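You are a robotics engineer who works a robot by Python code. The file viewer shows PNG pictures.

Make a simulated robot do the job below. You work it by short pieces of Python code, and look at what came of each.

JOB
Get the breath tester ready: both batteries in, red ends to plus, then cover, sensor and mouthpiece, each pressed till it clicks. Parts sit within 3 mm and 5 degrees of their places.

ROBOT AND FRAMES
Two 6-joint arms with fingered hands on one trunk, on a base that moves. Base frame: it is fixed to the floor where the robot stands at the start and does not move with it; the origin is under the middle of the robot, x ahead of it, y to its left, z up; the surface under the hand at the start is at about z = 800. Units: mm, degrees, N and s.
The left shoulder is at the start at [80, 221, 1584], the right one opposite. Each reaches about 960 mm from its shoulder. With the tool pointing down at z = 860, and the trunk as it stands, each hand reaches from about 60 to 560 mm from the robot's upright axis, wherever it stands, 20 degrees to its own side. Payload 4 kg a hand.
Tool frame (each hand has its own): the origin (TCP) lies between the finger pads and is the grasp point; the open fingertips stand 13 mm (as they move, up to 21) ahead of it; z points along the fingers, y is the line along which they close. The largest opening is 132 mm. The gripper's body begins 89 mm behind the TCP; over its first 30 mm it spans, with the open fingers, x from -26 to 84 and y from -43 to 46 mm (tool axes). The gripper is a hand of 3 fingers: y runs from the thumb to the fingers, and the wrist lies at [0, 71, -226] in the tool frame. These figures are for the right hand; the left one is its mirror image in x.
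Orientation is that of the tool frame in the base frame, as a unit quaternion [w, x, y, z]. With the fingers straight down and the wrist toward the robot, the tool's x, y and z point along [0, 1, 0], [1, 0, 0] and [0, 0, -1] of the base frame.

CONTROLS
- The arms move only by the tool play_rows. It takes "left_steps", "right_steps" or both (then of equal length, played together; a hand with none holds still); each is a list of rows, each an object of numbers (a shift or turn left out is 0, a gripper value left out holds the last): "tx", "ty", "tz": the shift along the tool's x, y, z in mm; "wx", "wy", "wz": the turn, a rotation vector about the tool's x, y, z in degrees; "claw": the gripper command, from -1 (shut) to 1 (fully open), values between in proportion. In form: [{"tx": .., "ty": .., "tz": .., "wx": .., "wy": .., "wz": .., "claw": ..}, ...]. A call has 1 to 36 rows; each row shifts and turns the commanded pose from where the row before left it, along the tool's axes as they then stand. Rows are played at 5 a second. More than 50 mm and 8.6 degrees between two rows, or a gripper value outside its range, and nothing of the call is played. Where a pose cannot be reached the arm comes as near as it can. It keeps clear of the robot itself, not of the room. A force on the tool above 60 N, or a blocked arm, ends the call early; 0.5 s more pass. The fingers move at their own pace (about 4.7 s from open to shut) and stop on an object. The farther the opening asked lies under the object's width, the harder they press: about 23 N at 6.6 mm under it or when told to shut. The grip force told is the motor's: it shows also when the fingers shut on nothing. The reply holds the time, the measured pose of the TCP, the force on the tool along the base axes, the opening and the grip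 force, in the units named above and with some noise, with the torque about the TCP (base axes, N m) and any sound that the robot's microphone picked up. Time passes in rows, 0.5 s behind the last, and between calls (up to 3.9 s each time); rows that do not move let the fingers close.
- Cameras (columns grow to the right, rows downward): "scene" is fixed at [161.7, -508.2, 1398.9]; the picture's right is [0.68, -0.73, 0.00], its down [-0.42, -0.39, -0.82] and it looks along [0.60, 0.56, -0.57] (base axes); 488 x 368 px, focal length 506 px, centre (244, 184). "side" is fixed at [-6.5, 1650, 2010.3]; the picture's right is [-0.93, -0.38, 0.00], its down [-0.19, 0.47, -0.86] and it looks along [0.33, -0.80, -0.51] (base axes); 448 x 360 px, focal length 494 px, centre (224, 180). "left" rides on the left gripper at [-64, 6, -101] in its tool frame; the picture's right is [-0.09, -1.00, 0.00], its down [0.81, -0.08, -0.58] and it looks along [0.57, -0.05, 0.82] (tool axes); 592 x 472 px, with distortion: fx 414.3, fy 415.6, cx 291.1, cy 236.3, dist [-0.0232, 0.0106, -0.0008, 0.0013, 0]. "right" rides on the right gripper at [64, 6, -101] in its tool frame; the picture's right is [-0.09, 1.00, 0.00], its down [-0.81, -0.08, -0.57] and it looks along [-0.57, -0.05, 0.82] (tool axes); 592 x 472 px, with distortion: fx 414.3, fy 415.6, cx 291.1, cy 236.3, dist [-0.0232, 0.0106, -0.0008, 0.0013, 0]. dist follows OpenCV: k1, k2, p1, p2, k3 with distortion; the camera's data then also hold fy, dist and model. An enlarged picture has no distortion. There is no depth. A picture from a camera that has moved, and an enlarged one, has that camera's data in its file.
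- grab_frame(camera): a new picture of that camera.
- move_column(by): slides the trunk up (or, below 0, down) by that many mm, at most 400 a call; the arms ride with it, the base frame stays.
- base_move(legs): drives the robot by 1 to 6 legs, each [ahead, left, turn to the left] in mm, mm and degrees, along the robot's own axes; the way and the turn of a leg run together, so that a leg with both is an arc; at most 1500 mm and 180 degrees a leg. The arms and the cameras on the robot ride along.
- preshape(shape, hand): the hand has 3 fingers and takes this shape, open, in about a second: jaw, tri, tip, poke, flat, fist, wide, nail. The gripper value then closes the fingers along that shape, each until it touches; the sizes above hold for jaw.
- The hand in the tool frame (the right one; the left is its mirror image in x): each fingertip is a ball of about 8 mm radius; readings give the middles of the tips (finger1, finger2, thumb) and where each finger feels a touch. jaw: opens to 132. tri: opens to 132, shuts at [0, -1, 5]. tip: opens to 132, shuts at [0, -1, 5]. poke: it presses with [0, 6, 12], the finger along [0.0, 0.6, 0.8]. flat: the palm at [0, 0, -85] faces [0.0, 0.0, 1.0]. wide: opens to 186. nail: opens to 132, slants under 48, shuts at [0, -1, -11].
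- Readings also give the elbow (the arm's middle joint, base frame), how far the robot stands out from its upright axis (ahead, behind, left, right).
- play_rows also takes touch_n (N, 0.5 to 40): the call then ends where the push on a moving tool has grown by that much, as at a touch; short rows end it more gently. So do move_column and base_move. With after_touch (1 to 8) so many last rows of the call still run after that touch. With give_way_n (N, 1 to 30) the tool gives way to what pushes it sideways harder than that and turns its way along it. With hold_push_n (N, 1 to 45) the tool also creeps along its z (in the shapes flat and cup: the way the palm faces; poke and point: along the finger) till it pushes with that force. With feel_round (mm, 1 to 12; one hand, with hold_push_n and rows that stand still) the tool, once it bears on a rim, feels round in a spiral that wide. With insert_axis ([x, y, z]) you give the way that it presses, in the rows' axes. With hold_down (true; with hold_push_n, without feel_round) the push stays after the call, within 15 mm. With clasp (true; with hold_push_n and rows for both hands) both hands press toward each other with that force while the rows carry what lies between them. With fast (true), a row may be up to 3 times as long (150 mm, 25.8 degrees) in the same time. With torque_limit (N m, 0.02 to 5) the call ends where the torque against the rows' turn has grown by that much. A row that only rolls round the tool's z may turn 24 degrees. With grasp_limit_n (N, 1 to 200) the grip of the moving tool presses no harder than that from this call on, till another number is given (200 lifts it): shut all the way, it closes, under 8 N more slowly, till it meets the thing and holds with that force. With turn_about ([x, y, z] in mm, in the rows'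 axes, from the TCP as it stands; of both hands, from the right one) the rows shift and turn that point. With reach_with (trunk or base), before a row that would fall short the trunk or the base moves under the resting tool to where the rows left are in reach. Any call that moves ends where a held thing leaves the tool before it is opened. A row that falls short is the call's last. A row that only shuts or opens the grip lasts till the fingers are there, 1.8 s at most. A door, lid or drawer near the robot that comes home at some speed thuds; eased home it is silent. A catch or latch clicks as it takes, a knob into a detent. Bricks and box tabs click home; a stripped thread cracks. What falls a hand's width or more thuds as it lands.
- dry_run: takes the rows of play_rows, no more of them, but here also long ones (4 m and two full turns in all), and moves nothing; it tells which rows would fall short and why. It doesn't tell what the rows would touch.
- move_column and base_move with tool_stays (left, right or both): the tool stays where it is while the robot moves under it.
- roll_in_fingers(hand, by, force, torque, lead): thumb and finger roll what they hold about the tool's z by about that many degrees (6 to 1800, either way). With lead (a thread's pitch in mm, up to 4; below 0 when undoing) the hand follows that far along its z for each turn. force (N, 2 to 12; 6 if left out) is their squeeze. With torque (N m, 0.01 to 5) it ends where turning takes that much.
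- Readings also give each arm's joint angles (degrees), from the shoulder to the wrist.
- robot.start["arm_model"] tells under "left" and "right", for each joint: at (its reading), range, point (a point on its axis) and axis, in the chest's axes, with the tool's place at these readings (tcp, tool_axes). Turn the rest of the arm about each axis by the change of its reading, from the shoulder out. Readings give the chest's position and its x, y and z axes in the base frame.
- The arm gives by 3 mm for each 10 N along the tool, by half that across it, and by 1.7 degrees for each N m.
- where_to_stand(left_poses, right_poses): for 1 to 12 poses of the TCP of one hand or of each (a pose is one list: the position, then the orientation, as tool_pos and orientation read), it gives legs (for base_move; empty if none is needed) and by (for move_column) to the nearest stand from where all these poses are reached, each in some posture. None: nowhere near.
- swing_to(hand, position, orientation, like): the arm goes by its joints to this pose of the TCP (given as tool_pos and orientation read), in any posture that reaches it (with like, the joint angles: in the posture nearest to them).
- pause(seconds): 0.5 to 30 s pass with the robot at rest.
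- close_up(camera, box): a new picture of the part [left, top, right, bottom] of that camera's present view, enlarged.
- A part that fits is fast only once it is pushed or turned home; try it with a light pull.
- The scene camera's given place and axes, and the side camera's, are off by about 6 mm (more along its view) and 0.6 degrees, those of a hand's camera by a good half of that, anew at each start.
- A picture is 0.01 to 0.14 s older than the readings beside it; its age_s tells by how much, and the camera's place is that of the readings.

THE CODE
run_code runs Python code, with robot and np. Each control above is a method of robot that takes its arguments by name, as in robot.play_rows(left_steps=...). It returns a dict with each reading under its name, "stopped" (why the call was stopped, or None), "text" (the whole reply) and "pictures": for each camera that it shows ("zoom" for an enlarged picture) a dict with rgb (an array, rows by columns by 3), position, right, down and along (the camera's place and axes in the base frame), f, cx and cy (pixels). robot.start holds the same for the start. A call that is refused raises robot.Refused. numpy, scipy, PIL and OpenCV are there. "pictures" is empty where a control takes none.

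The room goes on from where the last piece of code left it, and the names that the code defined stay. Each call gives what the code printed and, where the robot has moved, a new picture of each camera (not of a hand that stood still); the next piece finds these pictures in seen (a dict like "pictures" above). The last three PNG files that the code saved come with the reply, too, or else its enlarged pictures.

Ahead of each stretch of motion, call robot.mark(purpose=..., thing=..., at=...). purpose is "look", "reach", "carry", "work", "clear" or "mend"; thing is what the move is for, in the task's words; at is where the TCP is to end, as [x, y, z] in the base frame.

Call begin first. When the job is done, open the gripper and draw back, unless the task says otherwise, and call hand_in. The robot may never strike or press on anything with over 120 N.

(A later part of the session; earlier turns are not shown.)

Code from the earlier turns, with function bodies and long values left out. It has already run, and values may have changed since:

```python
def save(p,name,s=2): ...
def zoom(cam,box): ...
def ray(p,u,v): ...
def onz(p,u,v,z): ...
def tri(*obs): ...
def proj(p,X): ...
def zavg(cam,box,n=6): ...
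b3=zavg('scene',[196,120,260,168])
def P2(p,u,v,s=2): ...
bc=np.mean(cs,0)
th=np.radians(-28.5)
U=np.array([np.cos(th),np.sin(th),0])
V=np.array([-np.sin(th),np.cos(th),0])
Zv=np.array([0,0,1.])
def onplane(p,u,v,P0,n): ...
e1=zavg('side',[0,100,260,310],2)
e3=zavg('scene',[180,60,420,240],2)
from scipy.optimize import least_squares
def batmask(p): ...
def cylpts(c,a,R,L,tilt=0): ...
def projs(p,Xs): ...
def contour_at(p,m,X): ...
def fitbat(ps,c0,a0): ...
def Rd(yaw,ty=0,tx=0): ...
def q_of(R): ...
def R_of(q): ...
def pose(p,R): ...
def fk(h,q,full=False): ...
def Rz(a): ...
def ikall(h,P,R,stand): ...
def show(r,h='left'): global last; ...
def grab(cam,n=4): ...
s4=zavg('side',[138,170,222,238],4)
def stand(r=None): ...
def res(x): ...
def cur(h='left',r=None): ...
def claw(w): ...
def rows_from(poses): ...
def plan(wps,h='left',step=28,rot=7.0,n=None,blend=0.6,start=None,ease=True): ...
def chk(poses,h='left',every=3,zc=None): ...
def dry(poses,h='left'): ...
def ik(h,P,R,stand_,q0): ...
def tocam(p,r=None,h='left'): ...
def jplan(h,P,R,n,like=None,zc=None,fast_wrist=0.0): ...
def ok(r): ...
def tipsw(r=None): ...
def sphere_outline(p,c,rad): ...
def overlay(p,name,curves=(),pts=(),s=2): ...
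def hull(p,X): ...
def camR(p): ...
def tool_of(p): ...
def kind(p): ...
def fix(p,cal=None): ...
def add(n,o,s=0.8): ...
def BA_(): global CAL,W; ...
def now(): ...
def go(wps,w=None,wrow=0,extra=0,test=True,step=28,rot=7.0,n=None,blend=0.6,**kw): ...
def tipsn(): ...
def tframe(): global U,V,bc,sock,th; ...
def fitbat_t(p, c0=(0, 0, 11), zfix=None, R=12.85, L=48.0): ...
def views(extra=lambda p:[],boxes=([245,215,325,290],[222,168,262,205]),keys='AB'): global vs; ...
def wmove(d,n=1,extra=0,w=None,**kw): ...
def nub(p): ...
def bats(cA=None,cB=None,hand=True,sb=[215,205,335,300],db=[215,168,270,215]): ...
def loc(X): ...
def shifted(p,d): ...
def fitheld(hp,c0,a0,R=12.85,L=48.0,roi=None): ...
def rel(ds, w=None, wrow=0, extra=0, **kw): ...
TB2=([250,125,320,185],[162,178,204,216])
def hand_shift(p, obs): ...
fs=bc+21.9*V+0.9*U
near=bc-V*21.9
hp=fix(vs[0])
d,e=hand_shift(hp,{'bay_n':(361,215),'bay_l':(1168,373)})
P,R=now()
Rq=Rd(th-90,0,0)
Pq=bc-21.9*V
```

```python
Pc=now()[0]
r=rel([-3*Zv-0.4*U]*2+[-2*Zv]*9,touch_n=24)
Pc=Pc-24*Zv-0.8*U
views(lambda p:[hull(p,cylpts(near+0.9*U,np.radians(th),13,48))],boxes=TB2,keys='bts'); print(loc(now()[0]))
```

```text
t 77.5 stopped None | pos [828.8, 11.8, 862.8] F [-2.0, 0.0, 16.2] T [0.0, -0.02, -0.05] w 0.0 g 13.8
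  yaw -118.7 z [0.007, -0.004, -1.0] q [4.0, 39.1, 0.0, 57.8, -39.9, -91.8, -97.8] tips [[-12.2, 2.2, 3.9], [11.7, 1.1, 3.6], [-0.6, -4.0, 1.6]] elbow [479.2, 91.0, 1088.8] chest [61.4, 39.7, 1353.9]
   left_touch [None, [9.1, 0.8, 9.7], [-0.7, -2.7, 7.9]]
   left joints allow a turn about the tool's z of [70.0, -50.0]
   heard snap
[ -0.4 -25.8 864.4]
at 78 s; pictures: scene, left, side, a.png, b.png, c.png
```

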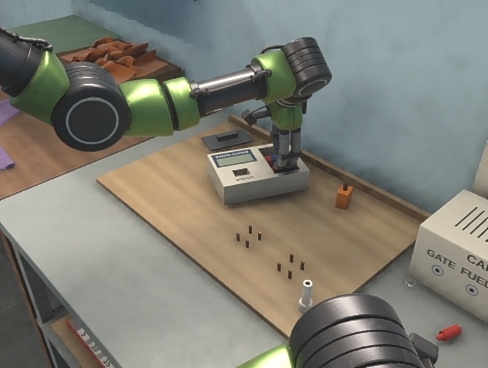

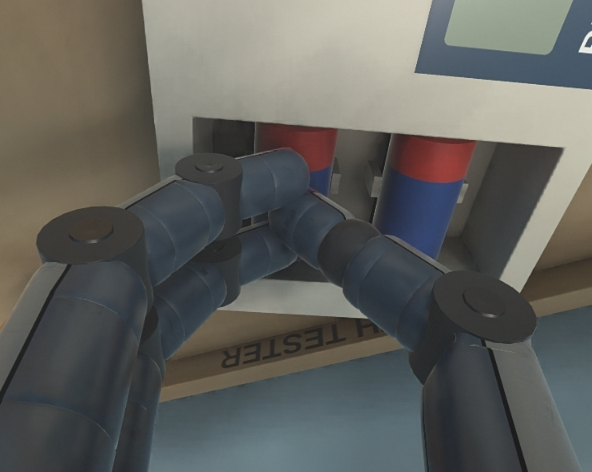

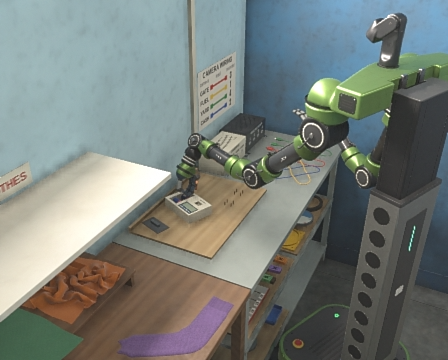

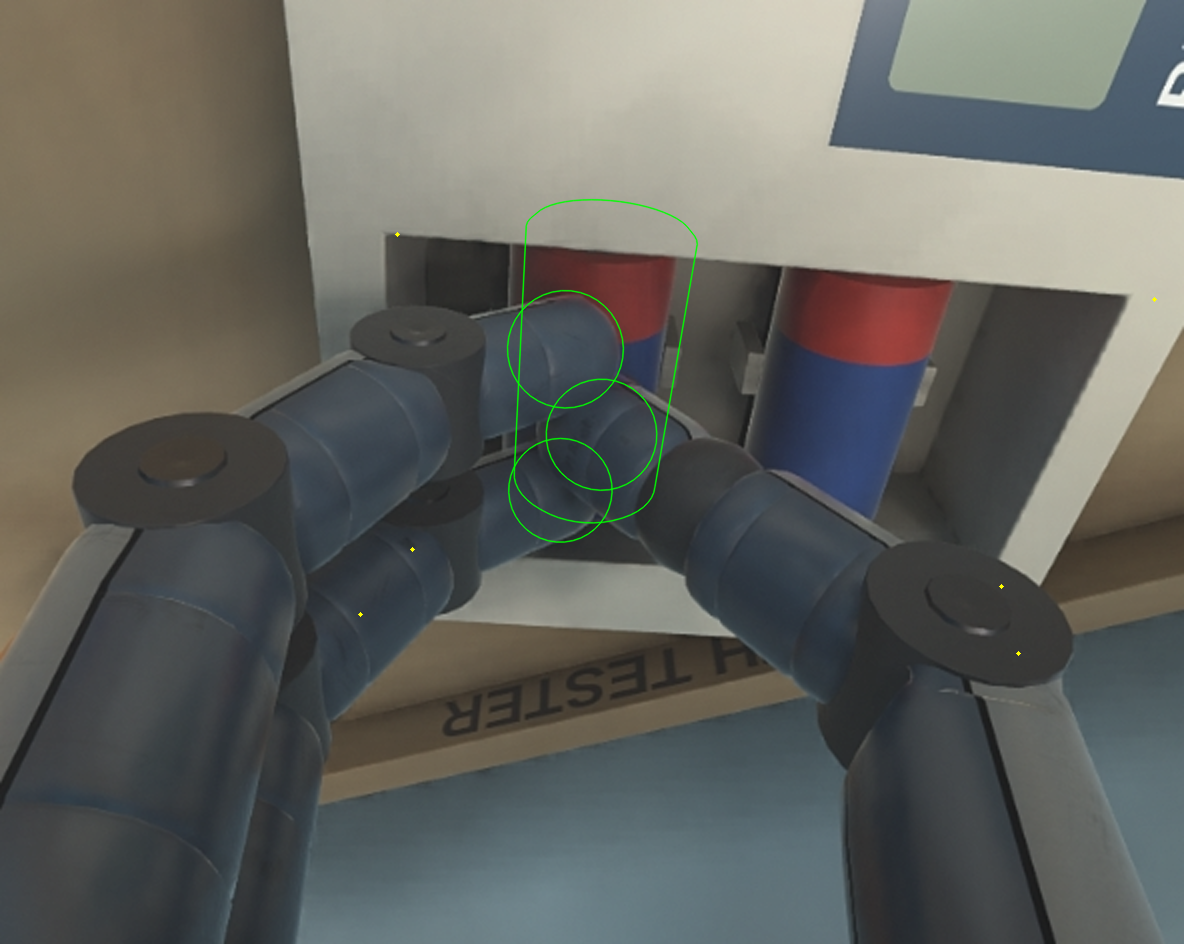

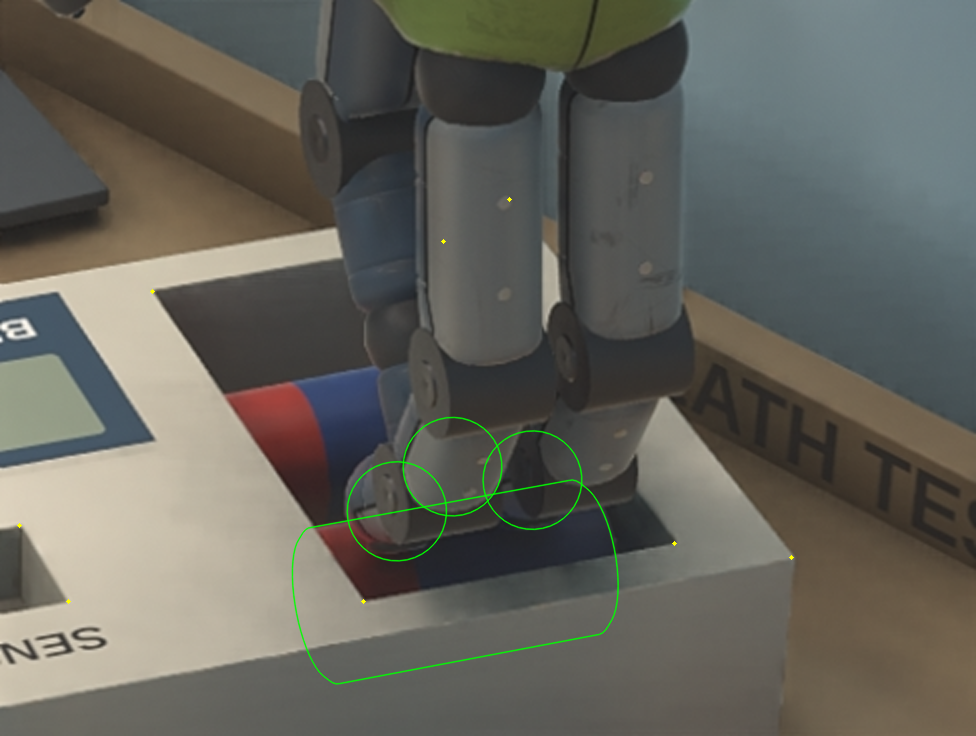

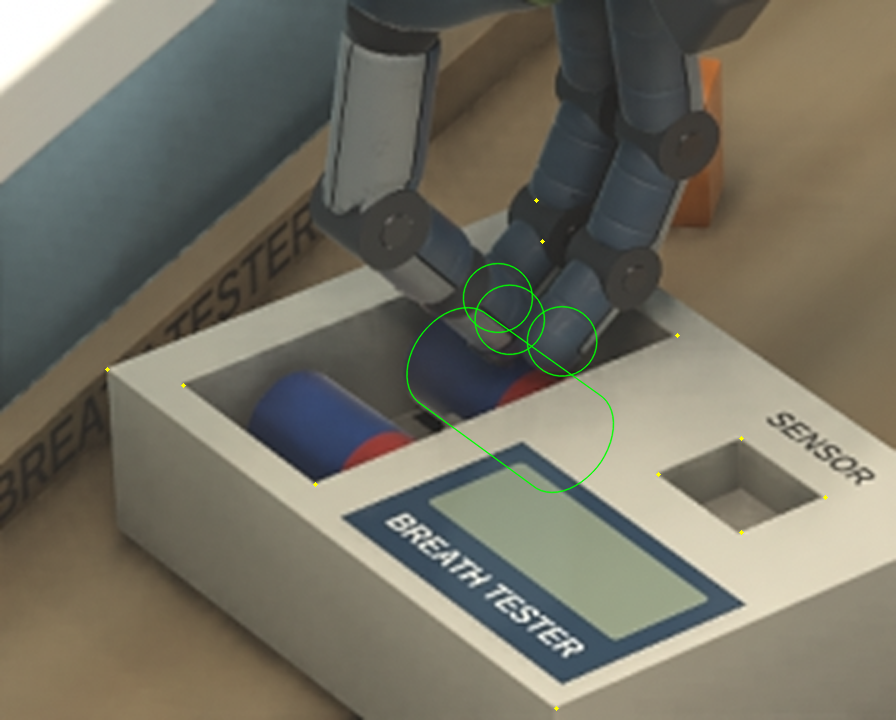

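```python
cv_=zavg('scene',[196,120,260,168],3); cs_=zavg('side',[136,208,176,240],4); save(cv_,'a.png'); save(cs_,'b.png')
Fb3,Fs4=fix(b3),fix(s4)
for a,b in zip([(77,268),(722,132),(886,313),(217,463)],[(212,671),(44,551),(167,493),(337,606)]): print(tri(P2(Fb3,*a),P2(Fs4,*b)))
cc=[onz(*P2(Fb3,*q),822) for q in [(77,268),(722,132),(886,313),(217,463)]]; C0=np.mean(cc,0); print(C0)
for i in range(4):
    d=cc[(i+1)%4]-cc[i]; print(np.linalg.norm(d),np.degrees(np.arctan2(d[1],d[0])))
h=[onz(*P2(Fb3,*q),822) for q in [(314,300),(346,336),(645,270)]]; print(np.array(h),(h[0]+h[2])/2)
for zc_ in (1353,1320,1290):
    for P_,y,j7,tx in ((C0+[0,0,14],67,60,0),(C0+[0,0,40],67,60,0),(C0+[0,-10,70],85,60,0),(bc+[0,0,18],151.4,150,0),(bc+[0,0,45],151.4,150,0)):
        q,e,pts=ik('left',P_,Rd(y,0,tx),stand()[:3]+[zc_],[0,50,0,50,0,-80,j7]); print(zc_,P_,y,q.round(),round(e,1),pts[3].round())
```

```text
(array([839.2, 265.1, 822.1]), [0.0, 0.0])
(array([937.2, 222.1, 822.9]), [0.2, 0.2])
(array([913.9, 166.2, 821.5]), [0.1, 0.1])
(array([815.1, 208.7, 821.3]), [0.3, 0.3])
[876.2 215.4 822. ]
107.34636596952133 -23.180068240195954
62.41578562918529 -113.27605897092393
107.91043170800438 157.1346804766965
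63.012020726551306 66.21342298583481
[[857.2 231.7 822. ]
 [852.8 220.4 822. ]
 [898.  201.4 822. ]] [877.6 216.6 822. ]
1353 [876.2 215.4 836. ] 67 [ 35.  61.   0.  12.  34. -92.  56.] 11.5 [ 573.  241. 1203.]
1353 [876.2 215.4 862. ] 67 [ 35.  63.   0.  12.  34. -95.  57.] 5.0 [ 578.  242. 1215.]
1353 [876.2 205.4 892. ] 85 [ 35.  50.   0.  41.  39. -99.  82.] 0.0 [ 541.  236. 1144.]
1353 [842.2  35.  878.1] 151.4 [ 15.  31.   0.  74.  10. -66. 164.] 0.0 [ 449.  148. 1052.]
1353 [842.2  35.  905.1] 151.4 [ 15.  32.   0.  77.  10. -70. 165.] 0.0 [ 454.  147. 1055.]
1320 [876.2 215.4 836. ] 67 [ 35.  63.   0.  12.  34. -96.  58.] 3.3 [ 580.  242. 1186.]
1320 [876.2 215.4 862. ] 67 [  35.   59.    0.   24.   35. -103.   62.] 0.0 [ 570.  241. 1164.]
1320 [876.2 205.4 892. ] 85 [  35.   50.    0.   47.   40. -103.   86.] 0.0 [ 541.  236. 1110.]
1320 [842.2  35.  878.1] 151.4 [ 15.  32.   0.  78.  10. -71. 165.] 0.0 [ 455.  147. 1023.]
1320 [842.2  35.  905.1] 151.4 [ 15.  33.   0.  80.  10. -75. 166.] 0.0 [ 461.  145. 1028.]
1290 [876.2 215.4 836. ] 67 [  35.   59.    0.   26.   35. -104.   63.] 0.0 [ 569.  241. 1130.]
1290 [876.2 215.4 862. ] 67 [  35.   57.    0.   34.   36. -109.   67.] 0.0 [ 563.  240. 1119.]
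1290 [876.2 205.4 892. ] 85 [  35.   51.    0.   51.   41. -107.   89.] 0.0 [ 542.  236. 1082.]
1290 [842.2  35.  878.1] 151.4 [ 15.  33.   0.  81.  10. -75. 166.] 0.0 [462. 145. 998.]
1290 [842.2  35.  905.1] 151.4 [ 15.  35.   0.  83.  10. -79. 166.] 0.0 [ 469.  143. 1005.]
at 78 s; pictures: a.png, b.png
```

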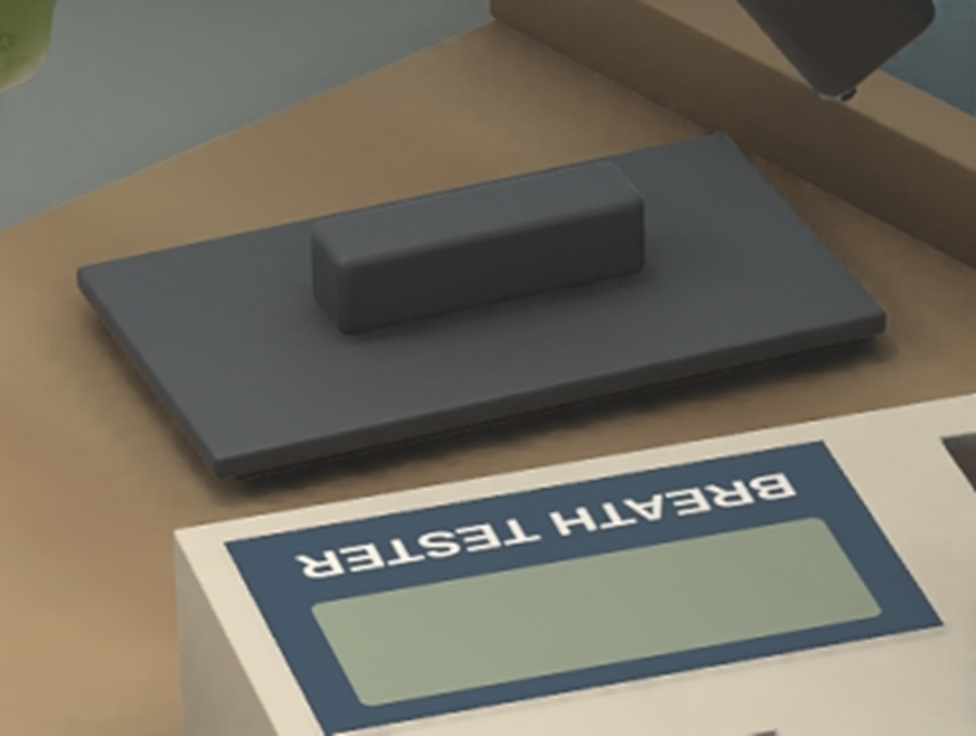

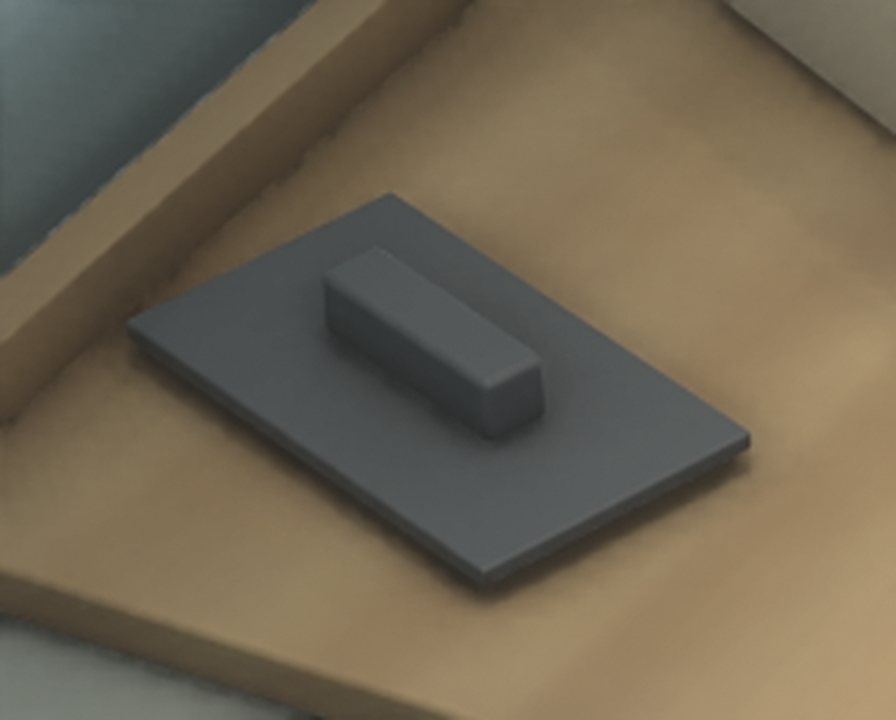

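```python
C0=np.array([876.8,215.8,822.0]); Rc=Rd(66.8)
WP=tri(P2(fix(e1),386,488),P2(fix(e3),158,209))[0]; WN=np.array([np.cos(np.radians(-4.3)),np.sin(np.radians(-4.3)),0]); print(WP)
HB=[([-73,6,-113],22),([0,71,-226],62),([0,45,-45],25),([0,-48,-48],16),([0,0,-115],50),([0,0,0],25)]
def wallgap(pl): return [round(min((WP-(p+R@c))@WN-r_ for c,r_ in HB)) for p,R in pl]
P,R=now(); Pc=P+[2,0,-6]
wps=[(Pc+[0,0,48],R),([825,60,925],Rd(-75,0,-20)),([830,115,930],Rd(-20,0,-33)),([850,175,930],Rd(30,0,-25)),(C0+[-4,0,106],Rd(66.8,0,-5))]
pl=plan(wps,start=(Pc,R),step=26,rot=8); chk(pl,every=2); print(len(pl),dry(pl),wallgap(pl))
chk([(C0+[-4,0,46],Rd(66.8,0,-5)),(C0+[0,0,14],Rc)],every=1,zc=1293) if False else None
```

```text
[991.3 362.7 801.9]
0 [831.  13. 858.] [  4.  41.   0.  54. -40. -90. -96.] 0.0 [ 481.   90. 1096.]
2 [831.  13. 896.] [   4.   41.    0.   59.  -40.  -95. -100.] 0.0 [ 481.   90. 1096.]
4 [830.  25. 911.] [   7.   41.    0.   62.  -36. -102.  -94.] 0.0 [ 489.  102. 1099.]
6 [828.  41. 917.] [  11.   41.    0.   64.  -29. -109.  -84.] 0.0 [ 493.  119. 1098.]
8 [826.  56. 923.] [  15.   40.    0.   67.  -22. -115.  -73.] 0.0 [ 494.  138. 1093.]
9 [825.  64. 925.] [  16.   39.    0.   69.  -19. -115.  -67.] 8.7 [ 489.  147. 1086.]
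10 [826.  71. 926.] [  18.   37.    0.   72.  -16. -115.  -60.] 15.4 [ 481.  154. 1077.]
11 [827.  79. 927.] [  19.   34.    0.   75.  -13. -115.  -53.] 20.5 [ 471.  160. 1067.]
12 [827.  87. 927.] [  20.   32.    0.   78.  -11. -115.  -45.] 24.0 [ 460.  166. 1058.]
13 [828.  94. 928.] [  20.   30.    0.   81.   -8. -115.  -37.] 25.9 [ 451.  170. 1050.]
14 [829. 102. 929.] [  21.   29.    0.   84.   -6. -115.  -29.] 26.3 [ 442.  173. 1044.]
15 [830. 110. 930.] [  21.   27.    0.   86.   -3. -115.  -20.] 25.3 [ 434.  176. 1039.]
16 [831. 118. 930.] [  22.   26.    0.   87.   -1. -115.  -12.] 25.5 [ 431.  178. 1036.]
17 [834. 127. 930.] [  22.   27.    0.   86.    0. -115.   -4.] 28.6 [ 433.  178. 1038.]
18 [837. 136. 930.] [  22.   28.    0.   85.    2. -115.    5.] 31.3 [ 438.  178. 1041.]
19 [840. 146. 930.] [  22.   29.    0.   83.    3. -115.   13.] 32.8 [ 445.  178. 1045.]
20 [843. 155. 930.] [  23.   31.    0.   80.    5. -115.   21.] 33.2 [ 454.  179. 1052.]
21 [846. 164. 930.] [  23.   33.    0.   77.    7. -115.   30.] 32.1 [ 465.  179. 1060.]
22 [850. 173. 930.] [  24.   35.    0.   73.    9. -115.   38.] 29.8 [ 478.  181. 1071.]
23 [854. 181. 930.] [  25.   39.    0.   67.   13. -115.   45.] 27.1 [ 496.  186. 1087.]
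24 [858. 189. 929.] [  27.   43.    0.   61.   18. -115.   51.] 22.1 [ 514.  194. 1107.]
25 [862. 197. 929.] [  29.   46.    0.   55.   22. -115.   57.] 14.2 [ 529.  204. 1124.]
26 [866. 204. 929.] [  31.   49.    0.   52.   27. -115.   62.] 4.3 [ 537.  214. 1136.]
28 [873. 216. 928.] [  34.   53.    0.   44.   33. -111.   70.] 0.0 [ 550.  230. 1158.]
29 left hand would fall short: row 9, 10, 11, 12, 13, 14, 15, 16, 17, 18, 19, 21, 25, 26, 27, 28 (row 9: joint 5 at its end (1 is at the shoulder); short by 7.0 mm and 7.0 degrees; another posture of the arm reaches the last pose; with reach_with the robot looks for a place from which the rows are in reach) [84, 84, 84, 85, 87, 88, 85, 84, 84, 88, 95, 103, 104, 104, 104, 104, 103, 99, 96, 92, 89, 86, 84, 78, 65, 51, 36, 23, 17]
at 78 s; pictures: scene, side
```

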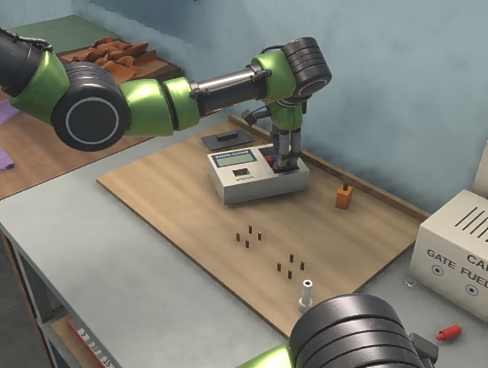

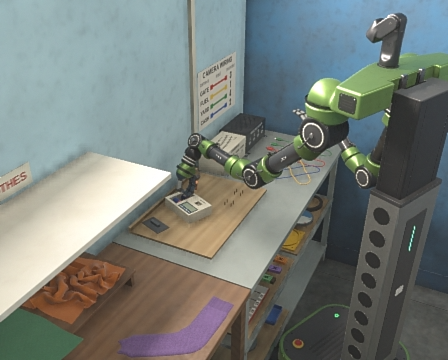

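```python
def wplan(pl,i0,like0,like1,j6bump=0,zc=None):
    st_=stand(); 
    if zc: st_[3]=zc
    Rb=Rz(st_[2]); c=np.array([st_[0],st_[1],st_[3]])+Rb@np.array([4,-2,0])
    q0,e0,_=ik('left',*pl[i0],st_,like0); q1,e1_,_=ik('left',*pl[-1],st_,like1); assert e0<1 and e1_<1,(e0,e1_)
    n=len(pl)-1-i0; v=np.ones(n); v[0]=v[-1]=.5; ts=np.cumsum(v)/v.sum(); out=list(pl[:i0+1]); x=q0[[0,1,3]]
    for t,(p,_) in zip(ts,pl[i0+1:]):
        q=q0+(q1-q0)*t; q[5]+=j6bump*np.sin(np.pi*t)
        def res(x):
            q[[0,1,3]]=x; return Rb@fk('left',q)[0]+c-p
        x=least_squares(res,x).x; res(x); out.append((p,Rb@fk('left',q)[1]))
    return out
wps=[(Pc+[0,0,48],R),([840,65,922],Rd(-75,0,-20)),([850,115,926],Rd(-20,0,-33)),([862,175,924],Rd(30,0,-25)),(C0+[-4,0,96],Rd(66.8,0,-4))]
pl=plan(wps,start=(Pc,R),step=26,rot=8)
pl=wplan(pl,2,last['left_joint angles'],[30,50,0,50,30,-100,65],j6bump=0)
chk(pl,every=2); print(len(pl),dry(pl),wallgap(pl))
print([round(min((p+R_@c)[2]-r_ for c,r_ in HB)) for p,R_ in pl]); rl=rows_from(pl); print(max(np.linalg.norm([a['wx'],a['wy'],a['wz']]) for a in rl))
```

```text
0 [831.  13. 858.] [  4.  41.   0.  54. -40. -90. -96.] 0.0 [ 481.   90. 1096.]
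2 [831.  13. 896.] [   4.   41.    0.   59.  -40.  -95. -100.] 0.0 [ 482.   90. 1096.]
4 [834.  26. 911.] [  7.  33.   0.  76. -36. -95. -90.] 0.0 [ 450.  117. 1060.]
6 [837.  44. 916.] [ 11.  28.   0.  84. -30. -97. -76.] 0.0 [ 431.  137. 1042.]
8 [839.  61. 921.] [ 14.  25.   0.  89. -24. -98. -63.] 0.0 [ 416.  153. 1030.]
10 [842.  76. 923.] [ 16.  22.   0.  91. -18. -99. -49.] 0.0 [ 406.  164. 1023.]
12 [845.  89. 924.] [  18.   21.    0.   93.  -12. -100.  -36.] 0.0 [ 399.  171. 1019.]
14 [848. 103. 925.] [  20.   20.    0.   94.   -6. -102.  -23.] 0.0 [ 396.  177. 1017.]
16 [851. 118. 926.] [  22.   20.    0.   94.   -1. -103.   -9.] 0.0 [ 396.  182. 1017.]
18 [854. 137. 925.] [  24.   21.    0.   93.    5. -104.    4.] 0.0 [ 402.  187. 1019.]
20 [858. 155. 925.] [  26.   23.    0.   91.   11. -105.   18.] 0.0 [ 413.  192. 1025.]
22 [862. 174. 924.] [  28.   26.    0.   87.   17. -107.   31.] 0.0 [ 428.  199. 1034.]
24 [866. 189. 922.] [  30.   30.    0.   82.   23. -108.   45.] 0.0 [ 451.  207. 1049.]
26 [870. 204. 920.] [  32.   36.    0.   72.   29. -109.   58.] 0.0 [ 483.  217. 1075.]
28 [873. 216. 918.] [  34.   46.    0.   54.   33. -110.   68.] 0.0 [ 527.  230. 1124.]
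29 every row is in reach [84, 84, 84, 97, 107, 106, 105, 105, 104, 103, 102, 101, 100, 100, 99, 98, 97, 96, 95, 93, 92, 91, 90, 89, 87, 83, 65, 44, 30]
[833, 846, 871, 883, 886, 888, 891, 893, 896, 897, 898, 898, 899, 900, 900, 901, 901, 901, 900, 900, 900, 899, 899, 898, 897, 896, 895, 894, 893]
9.888401464184918
at 78 s; pictures: scene, side
```

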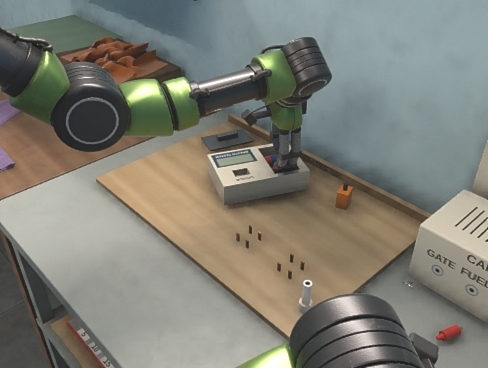

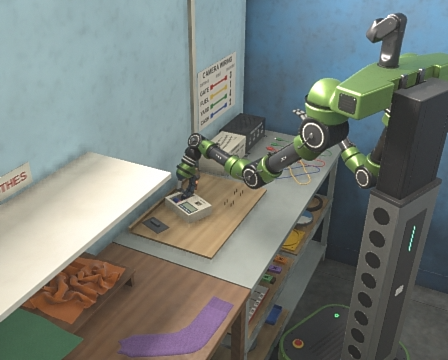

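```python
pl=wplan(plan(wps,start=(Pc,R),step=26,rot=8,n=34),3,last['left_joint angles'],[30,50,0,50,30,-100,65])
rl=rows_from(pl); mx=max(np.linalg.norm([a['wx'],a['wy'],a['wz']]) for a in rl); dd=dry(pl); print(mx,dd,min(wallgap(pl)))
assert mx<8.6 and 'every' in dd
rl[5]['claw']=claw(24)
robot.mark(purpose='reach',thing='cover',at=(C0+[0,0,14]).tolist())
r=show(robot.play_rows(left_steps=rl))
if ok(r): r=show(robot.move_column(by=-58,tool_stays='right'))
def boxpts(c,yaw,hx,hy,z0,z1): return np.array([c+Rz(yaw)@[a*hx,b*hy,z] for z in(z0,z1) for a,b in((1,1),(1,-1),(-1,-1),(-1,1))])
def covdraw(p,c,yaw): return [projs(p,boxpts(c,yaw,53.9,31.3,0,0)[:4]),hull(p,boxpts(c,yaw,24.5,6,0,13))]
views(lambda p:covdraw(p,C0,-23.1)+[hull(p,cylpts(c,np.radians(th),13,48)) for c in (near+0.9*U,fs)],boxes=([190,90,320,190],[130,180,215,245]),keys='bts'); print(now()[0])
```

```text
8.498007565844585 every row is in reach 30
t 85.0 stopped None | pos [870.8, 216.9, 912.9] F [0.0, -0.7, 0.3] T [0.01, -0.01, -0.02] w 24.3 g 0.0
  yaw 67.1 z [0.123, 0.073, -0.99] q [34.0, 45.3, 0.0, 56.1, 33.6, -111.4, 68.9] tips [[-11.1, 20.2, 4.9], [11.2, 19.8, 5.0], [0.4, -21.1, 4.5]] elbow [524.1, 228.4, 1113.6] chest [65.7, 42.1, 1353.0]
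   left joints allow a turn about the tool's z of [10.0, -100.0]
t 86.5 stopped None | pos [871.1, 216.9, 854.5] F [-0.3, -0.9, 0.0] T [-0.02, 0.0, -0.02] w 24.3 g 0.0
  yaw 67.1 z [0.124, 0.07, -0.99] q [34.0, 45.3, 0.0, 56.2, 33.6, -111.4, 68.8] tips [[-11.1, 20.2, 4.9], [11.2, 19.8, 5.0], [0.4, -21.1, 4.5]] elbow [527.6, 231.1, 1059.1] chest [64.7, 41.3, 1295.5]
[872.5 218.  856.2]
at 86 s; pictures: scene, left, side, a.png, b.png, c.png
```

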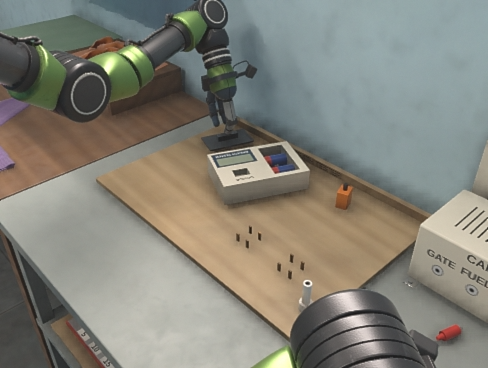

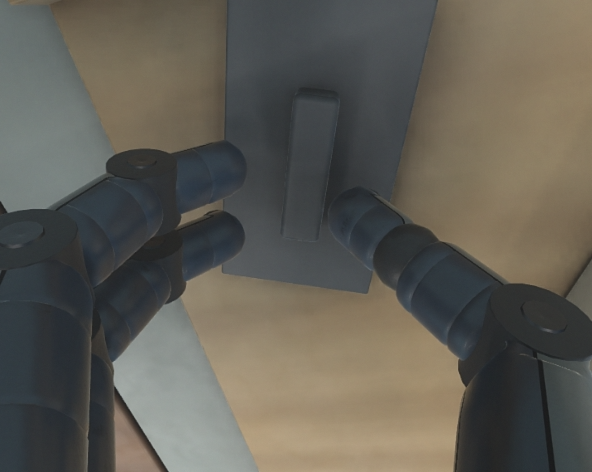

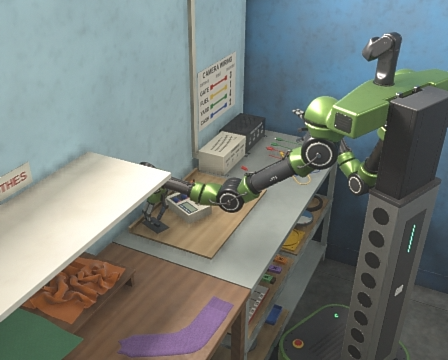

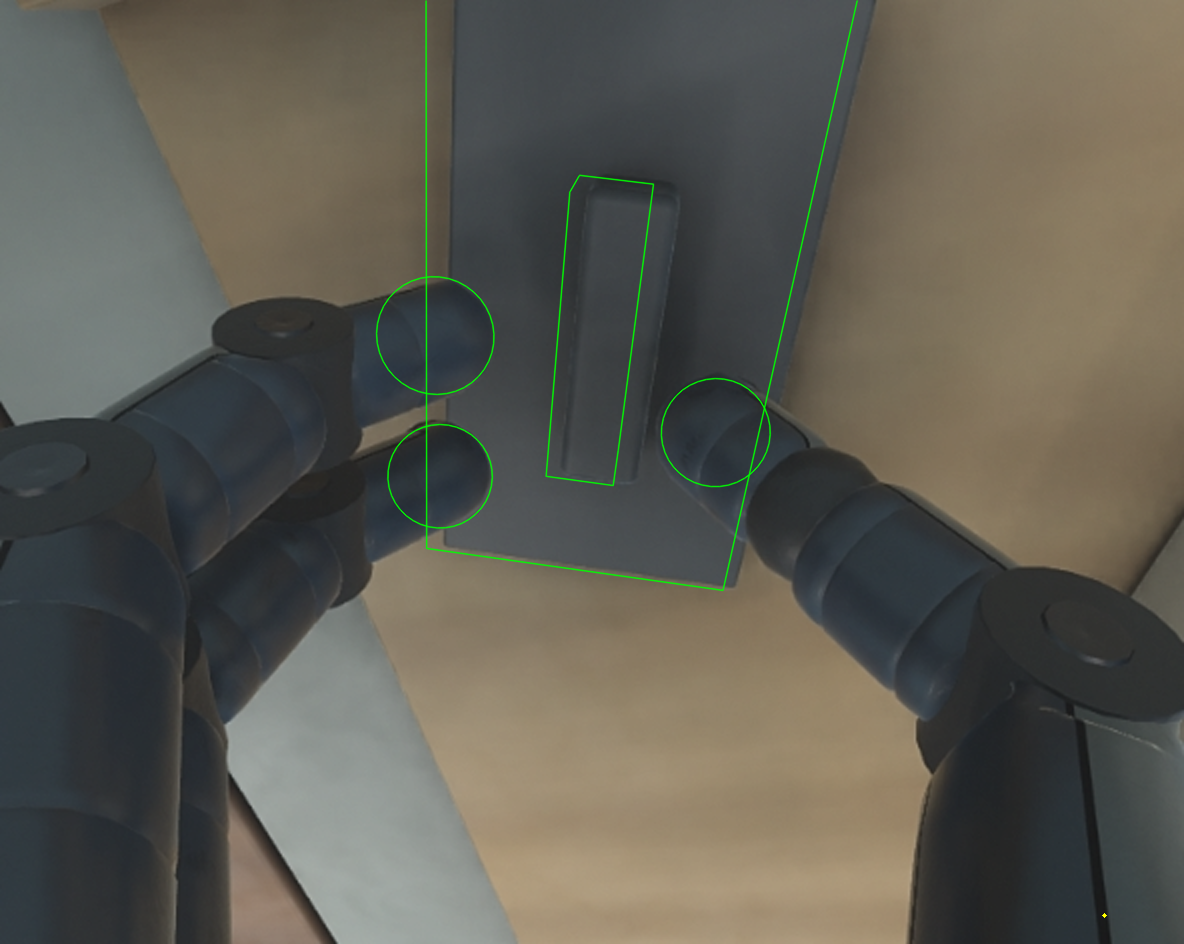

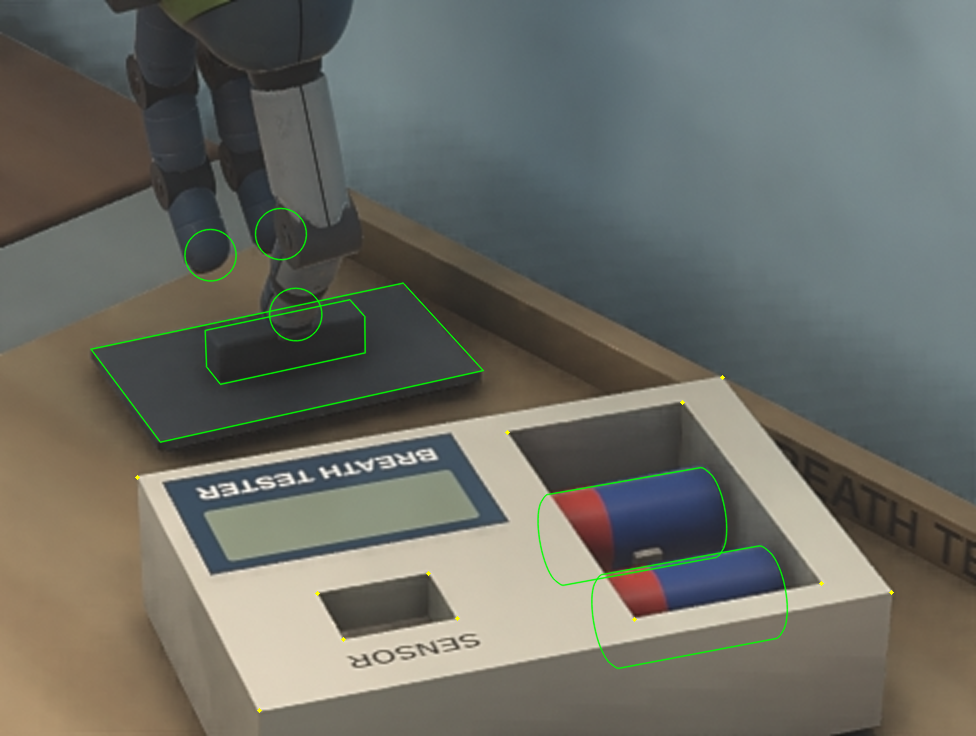

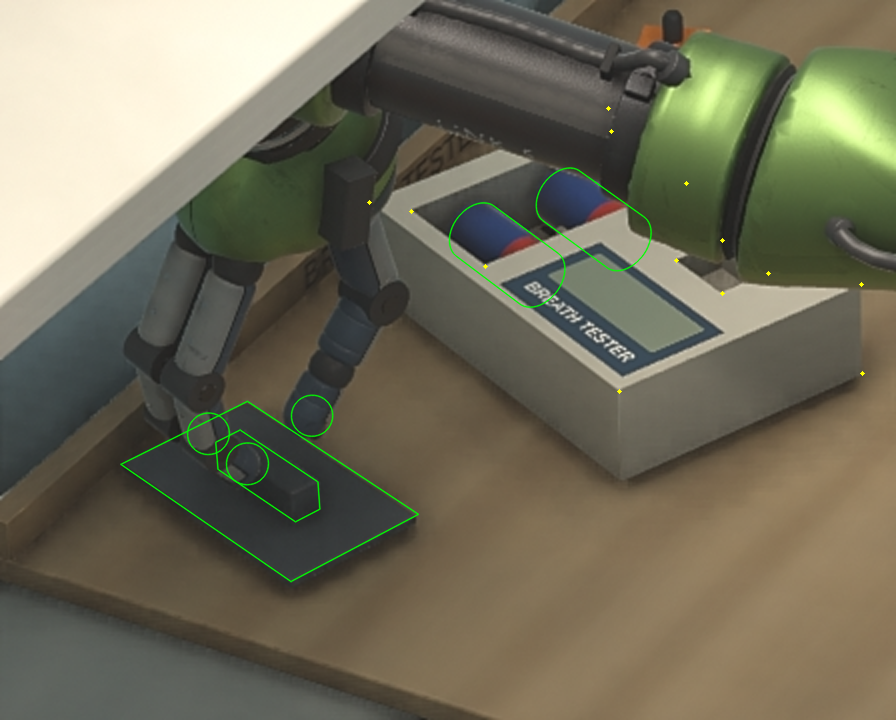

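```python
KEY='left fingertips at the last pose, as now bent (base frame)'
def dtips(row): return np.array(robot.dry_run(left_steps=[row])[KEY],float)
t0=dtips({'tz':0}); tz=dtips({'tz':-1000}); ty=dtips({'ty':1000})
print(t0,tipsn()); print('z',(-(tz-t0).mean(0)/1000).round(3).tolist(),'y',((ty-t0).mean(0)/1000).round(3).tolist())
print(robot.dry_run(left_steps=[{'tz':0}])['text'])
P,R=now(); print(R.round(3).tolist())
pl=plan([(C0+[0,0,14],Rc)],start=(P,R),step=6,rot=2); chk(pl,every=1); print(dry(pl),wallgap(pl))
```

```text
[[891. 230. 854.]
 [869. 240. 852.]
 [864. 197. 849.]] [[891.8 232.1 854.8]
 [869.8 241.2 852.6]
 [864.9 199.  849.3]]
z [0.129, 0.074, -0.989] y [0.383, 0.916, 0.118]
every row is in reach
left fingertips at the last pose, as now bent (base frame): [[891.0, 230.0, 854.0], [869.0, 240.0, 852.0], [864.0, 197.0, 849.0]]
[[-0.914, 0.386, 0.125], [0.397, 0.915, 0.074], [-0.086, 0.117, -0.989]]
0 [872. 218. 856.] [  34.   47.    0.   52.   33. -110.   68.] 0.0 [ 530.  231. 1069.]
1 [873. 218. 854.] [  34.   48.    0.   50.   33. -110.   68.] 0.0 [ 533.  232. 1074.]
2 [874. 217. 850.] [  34.   50.    0.   46.   34. -109.   67.] 0.0 [ 539.  234. 1083.]
3 [875. 217. 846.] [  35.   52.    0.   41.   34. -108.   66.] 0.0 [ 547.  236. 1094.]
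4 [875. 216. 842.] [  35.   54.    0.   35.   35. -107.   65.] 0.0 [ 555.  238. 1109.]
5 [876. 216. 838.] [  35.   58.    0.   28.   35. -104.   63.] 0.0 [ 566.  240. 1129.]
6 [877. 216. 836.] [  35.   61.    0.   22.   35. -102.   61.] 0.0 [ 573.  241. 1145.]
every row is in reach [29, 27, 23, 19, 16, 12, 10]
at 86 s; pictures: scene, side
```

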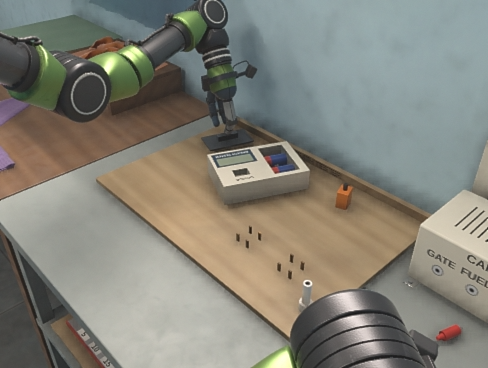

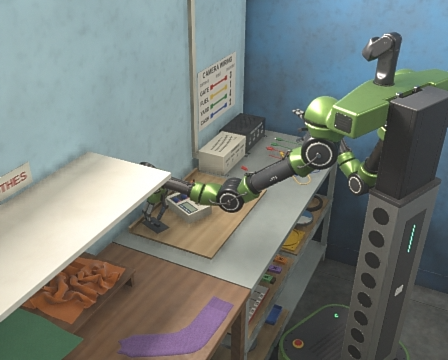

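```python
hp=fix(vs[0]); yc=Rc[:,1]; xc=Rc[:,0]
pts_=[onz(*P2(hp,*q),821.7) for q in [(443,544),(736,587),(455,0),(877,0)]]
print([((p-C0)@xc,(p-C0)@yc) for p in pts_])
pts2=[onz(*P2(hp,*q),834.5) for q in [(566,474),(636,484),(586,198),(680,205)]]
print([(round((p-C0)@xc,1),round((p-C0)@yc,1)) for p in pts2])
dy=np.mean([(p-C0)@yc for p in pts_]); print(dy)
Pg=C0+dy*yc+1.5*xc+[0,0,13.5]
r=go([(Pg+[0,0,9],Rc),(Pg-[0,0,2],Rc)],step=3.5,rot=2.5,touch_n=2.5,blend=0.3)
CB=([190,95,275,165],[134,200,180,242])
views(lambda p:covdraw(p,C0,-23.1),boxes=CB,keys='bts')
```

```text
[(np.float64(52.537228637362176), np.float64(27.67609800446645)), (np.float64(52.84903107750185), np.float64(-34.02923070332383)), (np.float64(-47.21362556636759), np.float64(26.953841730542106)), (np.float64(-53.14174719874267), np.float64(-34.06669892035128))]
[(np.float64(23.9), np.float64(2.4)), (np.float64(23.9), np.float64(-10.1)), (np.float64(-23.8), np.float64(3.5)), (np.float64(-24.4), np.float64(-10.4))]
-3.366497472166639
t 89.0 stopped stopped in row 8 (left hand): the force on the tool changed by as much as was asked; the commanded pose now lies on the row's line, as far along as the tool got | pos [873.1, 212.0, 834.6] F [0.2, -0.5, 1.3] T [-0.01, 0.01, 0.01] w 24.7 g 0.1
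  yaw 66.8 z [0.005, 0.003, -1.0] q [34.7, 53.6, 0.0, 35.8, 35.9, -107.9, 65.6] tips [[-11.1, 20.2, 4.9], [11.2, 19.8, 5.0], [0.4, -21.1, 4.5]] elbow [555.2, 238.9, 1102.7] chest [64.7, 41.4, 1295.6]
   left_touch [None, None, [2.6, -22.1, 14.4]]
   left joints allow a turn about the tool's z of [10.0, -100.0]
   stopped in row 8 (left hand) the force on the tool changed by as much as was asked; the commanded pose now lies on the row's line, as far along as the tool got
  cam-derived [876.5 212.8 834.5] aim [874.1 213.3 833.5]
at 89 s; pictures: scene, left, side, a.png, b.png, c.png
```

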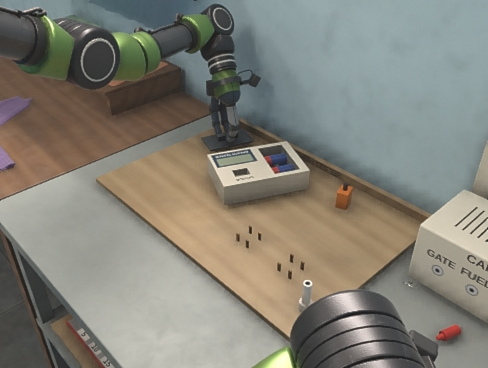

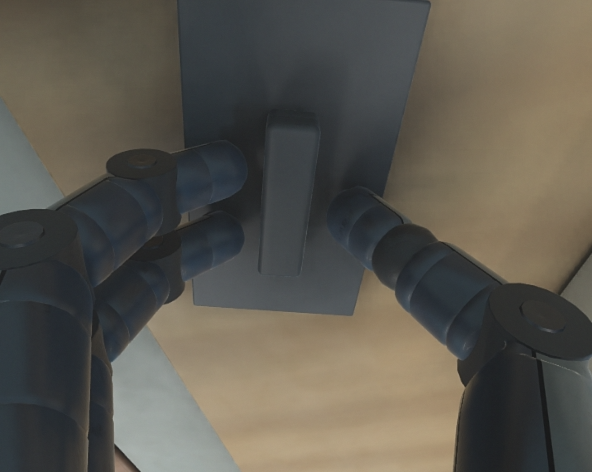

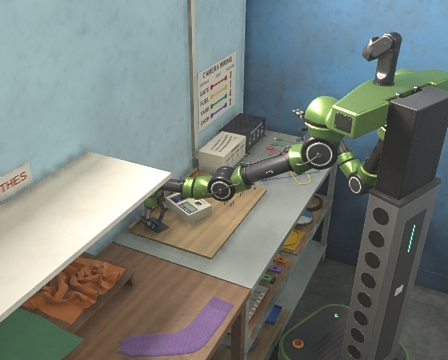

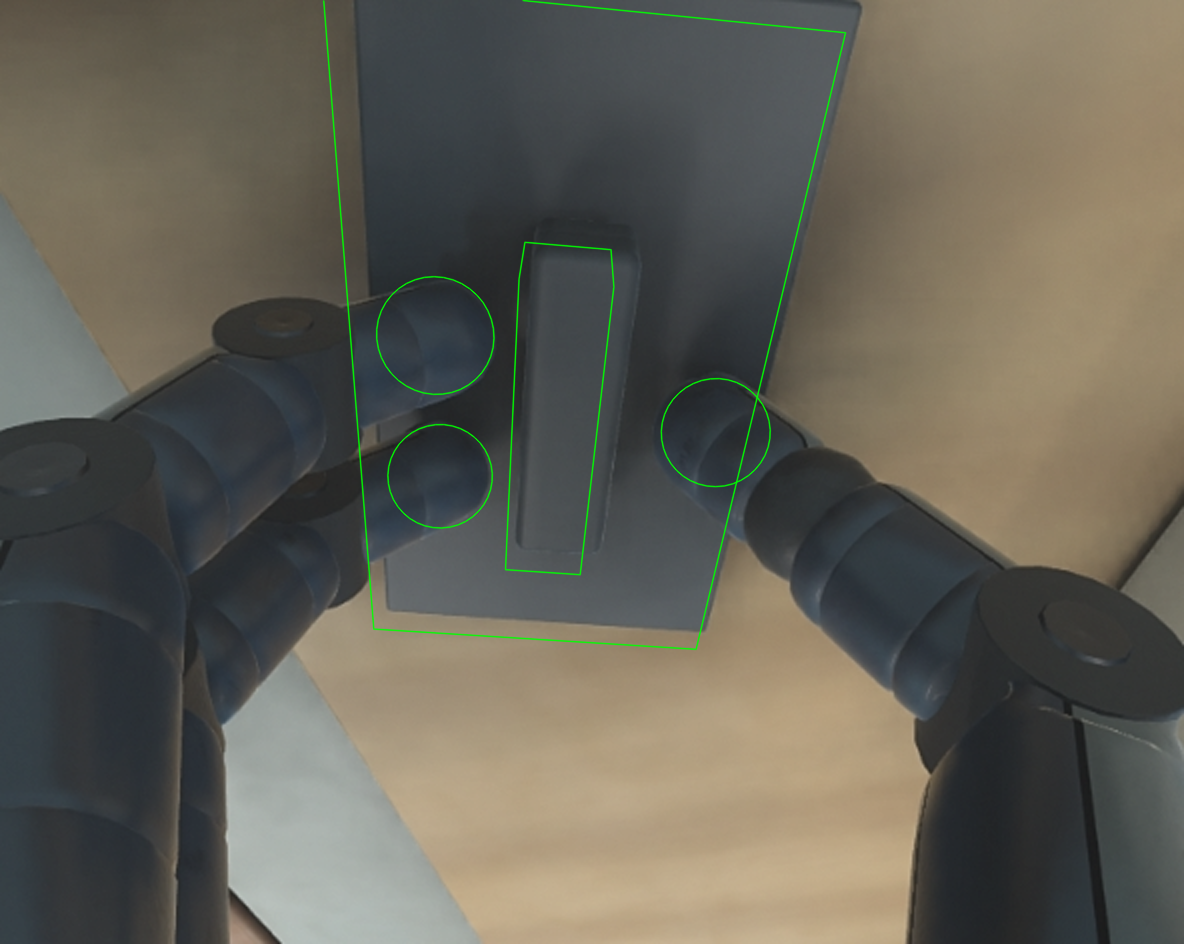

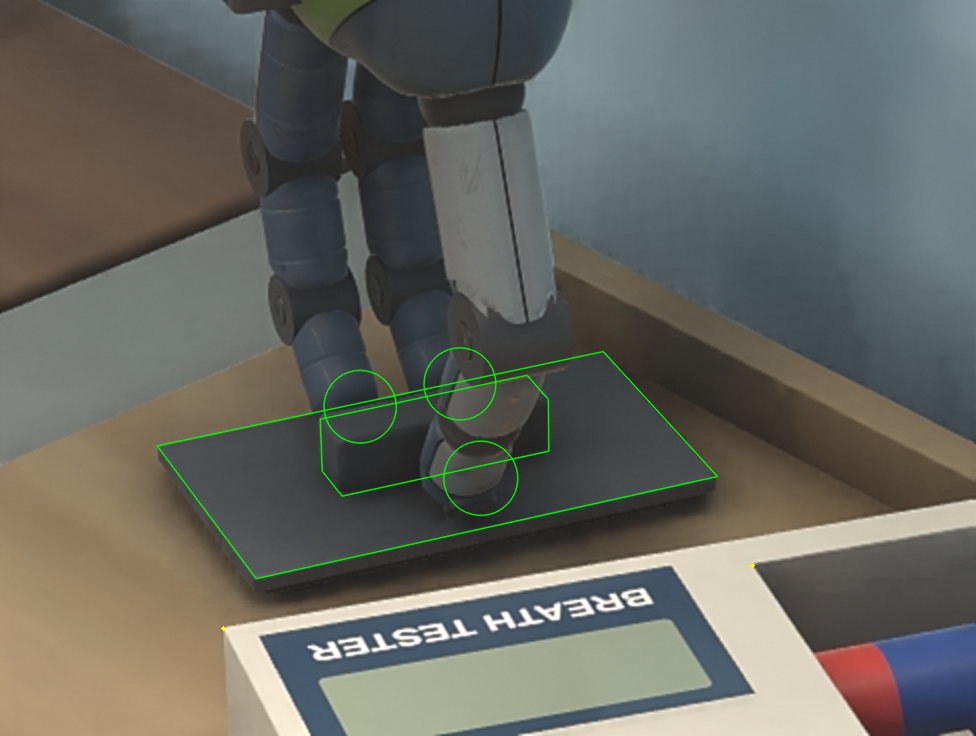

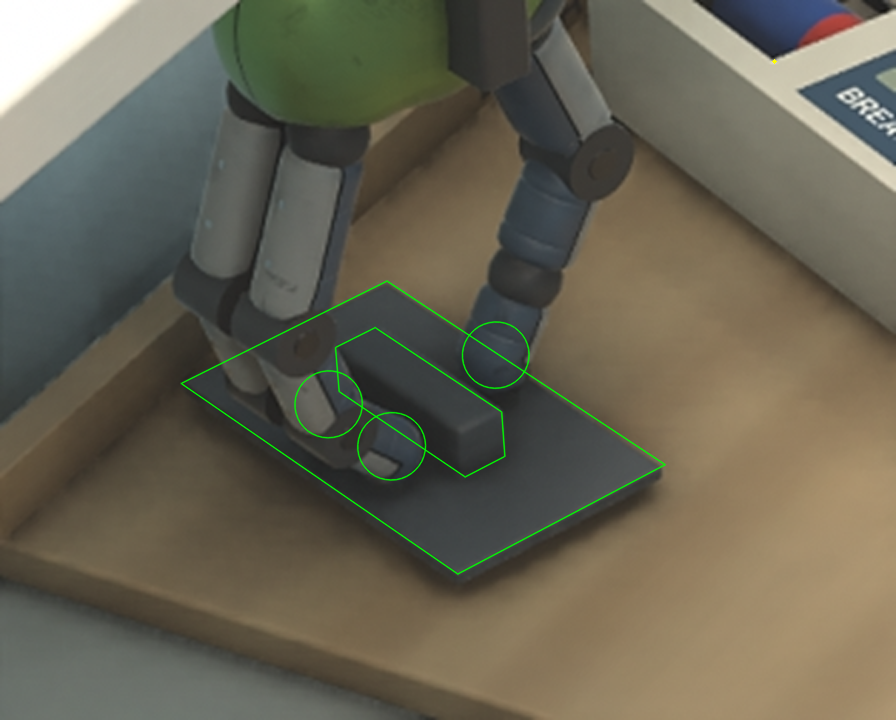

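```python
r=show(robot.play_rows(left_steps=[{'claw':-1,'tz':-0.3},{},{},{}],grasp_limit_n=18))
views(lambda p:covdraw(p,C0,-23.1),boxes=CB,keys='bts')
hc0=vs[0]; save(np.clip(hc0['rgb'].astype(float)*1.6,0,255).astype(np.uint8),'a.png')
```

```text
t 91.6 stopped None | pos [873.0, 211.0, 835.8] F [-0.7, 0.1, 0.5] T [-0.01, 0.03, 0.01] w 10.4 g 17.8
  yaw 66.8 z [0.005, 0.003, -1.0] q [34.6, 53.5, 0.0, 36.1, 35.9, -108.0, 65.8] tips [[-12.2, 14.4, 4.9], [12.6, 15.4, 5.6], [-0.5, -11.2, 3.2]] elbow [556.8, 237.3, 1103.2] chest [64.9, 41.3, 1295.6]
   left_mean force [-0.26, 0.1, 0.01]
   left_touch [[-10.4, 9.0, 4.4], [11.9, 9.9, 4.9], [-0.4, -5.6, 4.5]]
   right_mean force [0.1, 0.01, 0.1]
   left joints allow a turn about the tool's z of [10.0, -100.0]
at 92 s; pictures: scene, left, side, b.png, c.png, a.png
```

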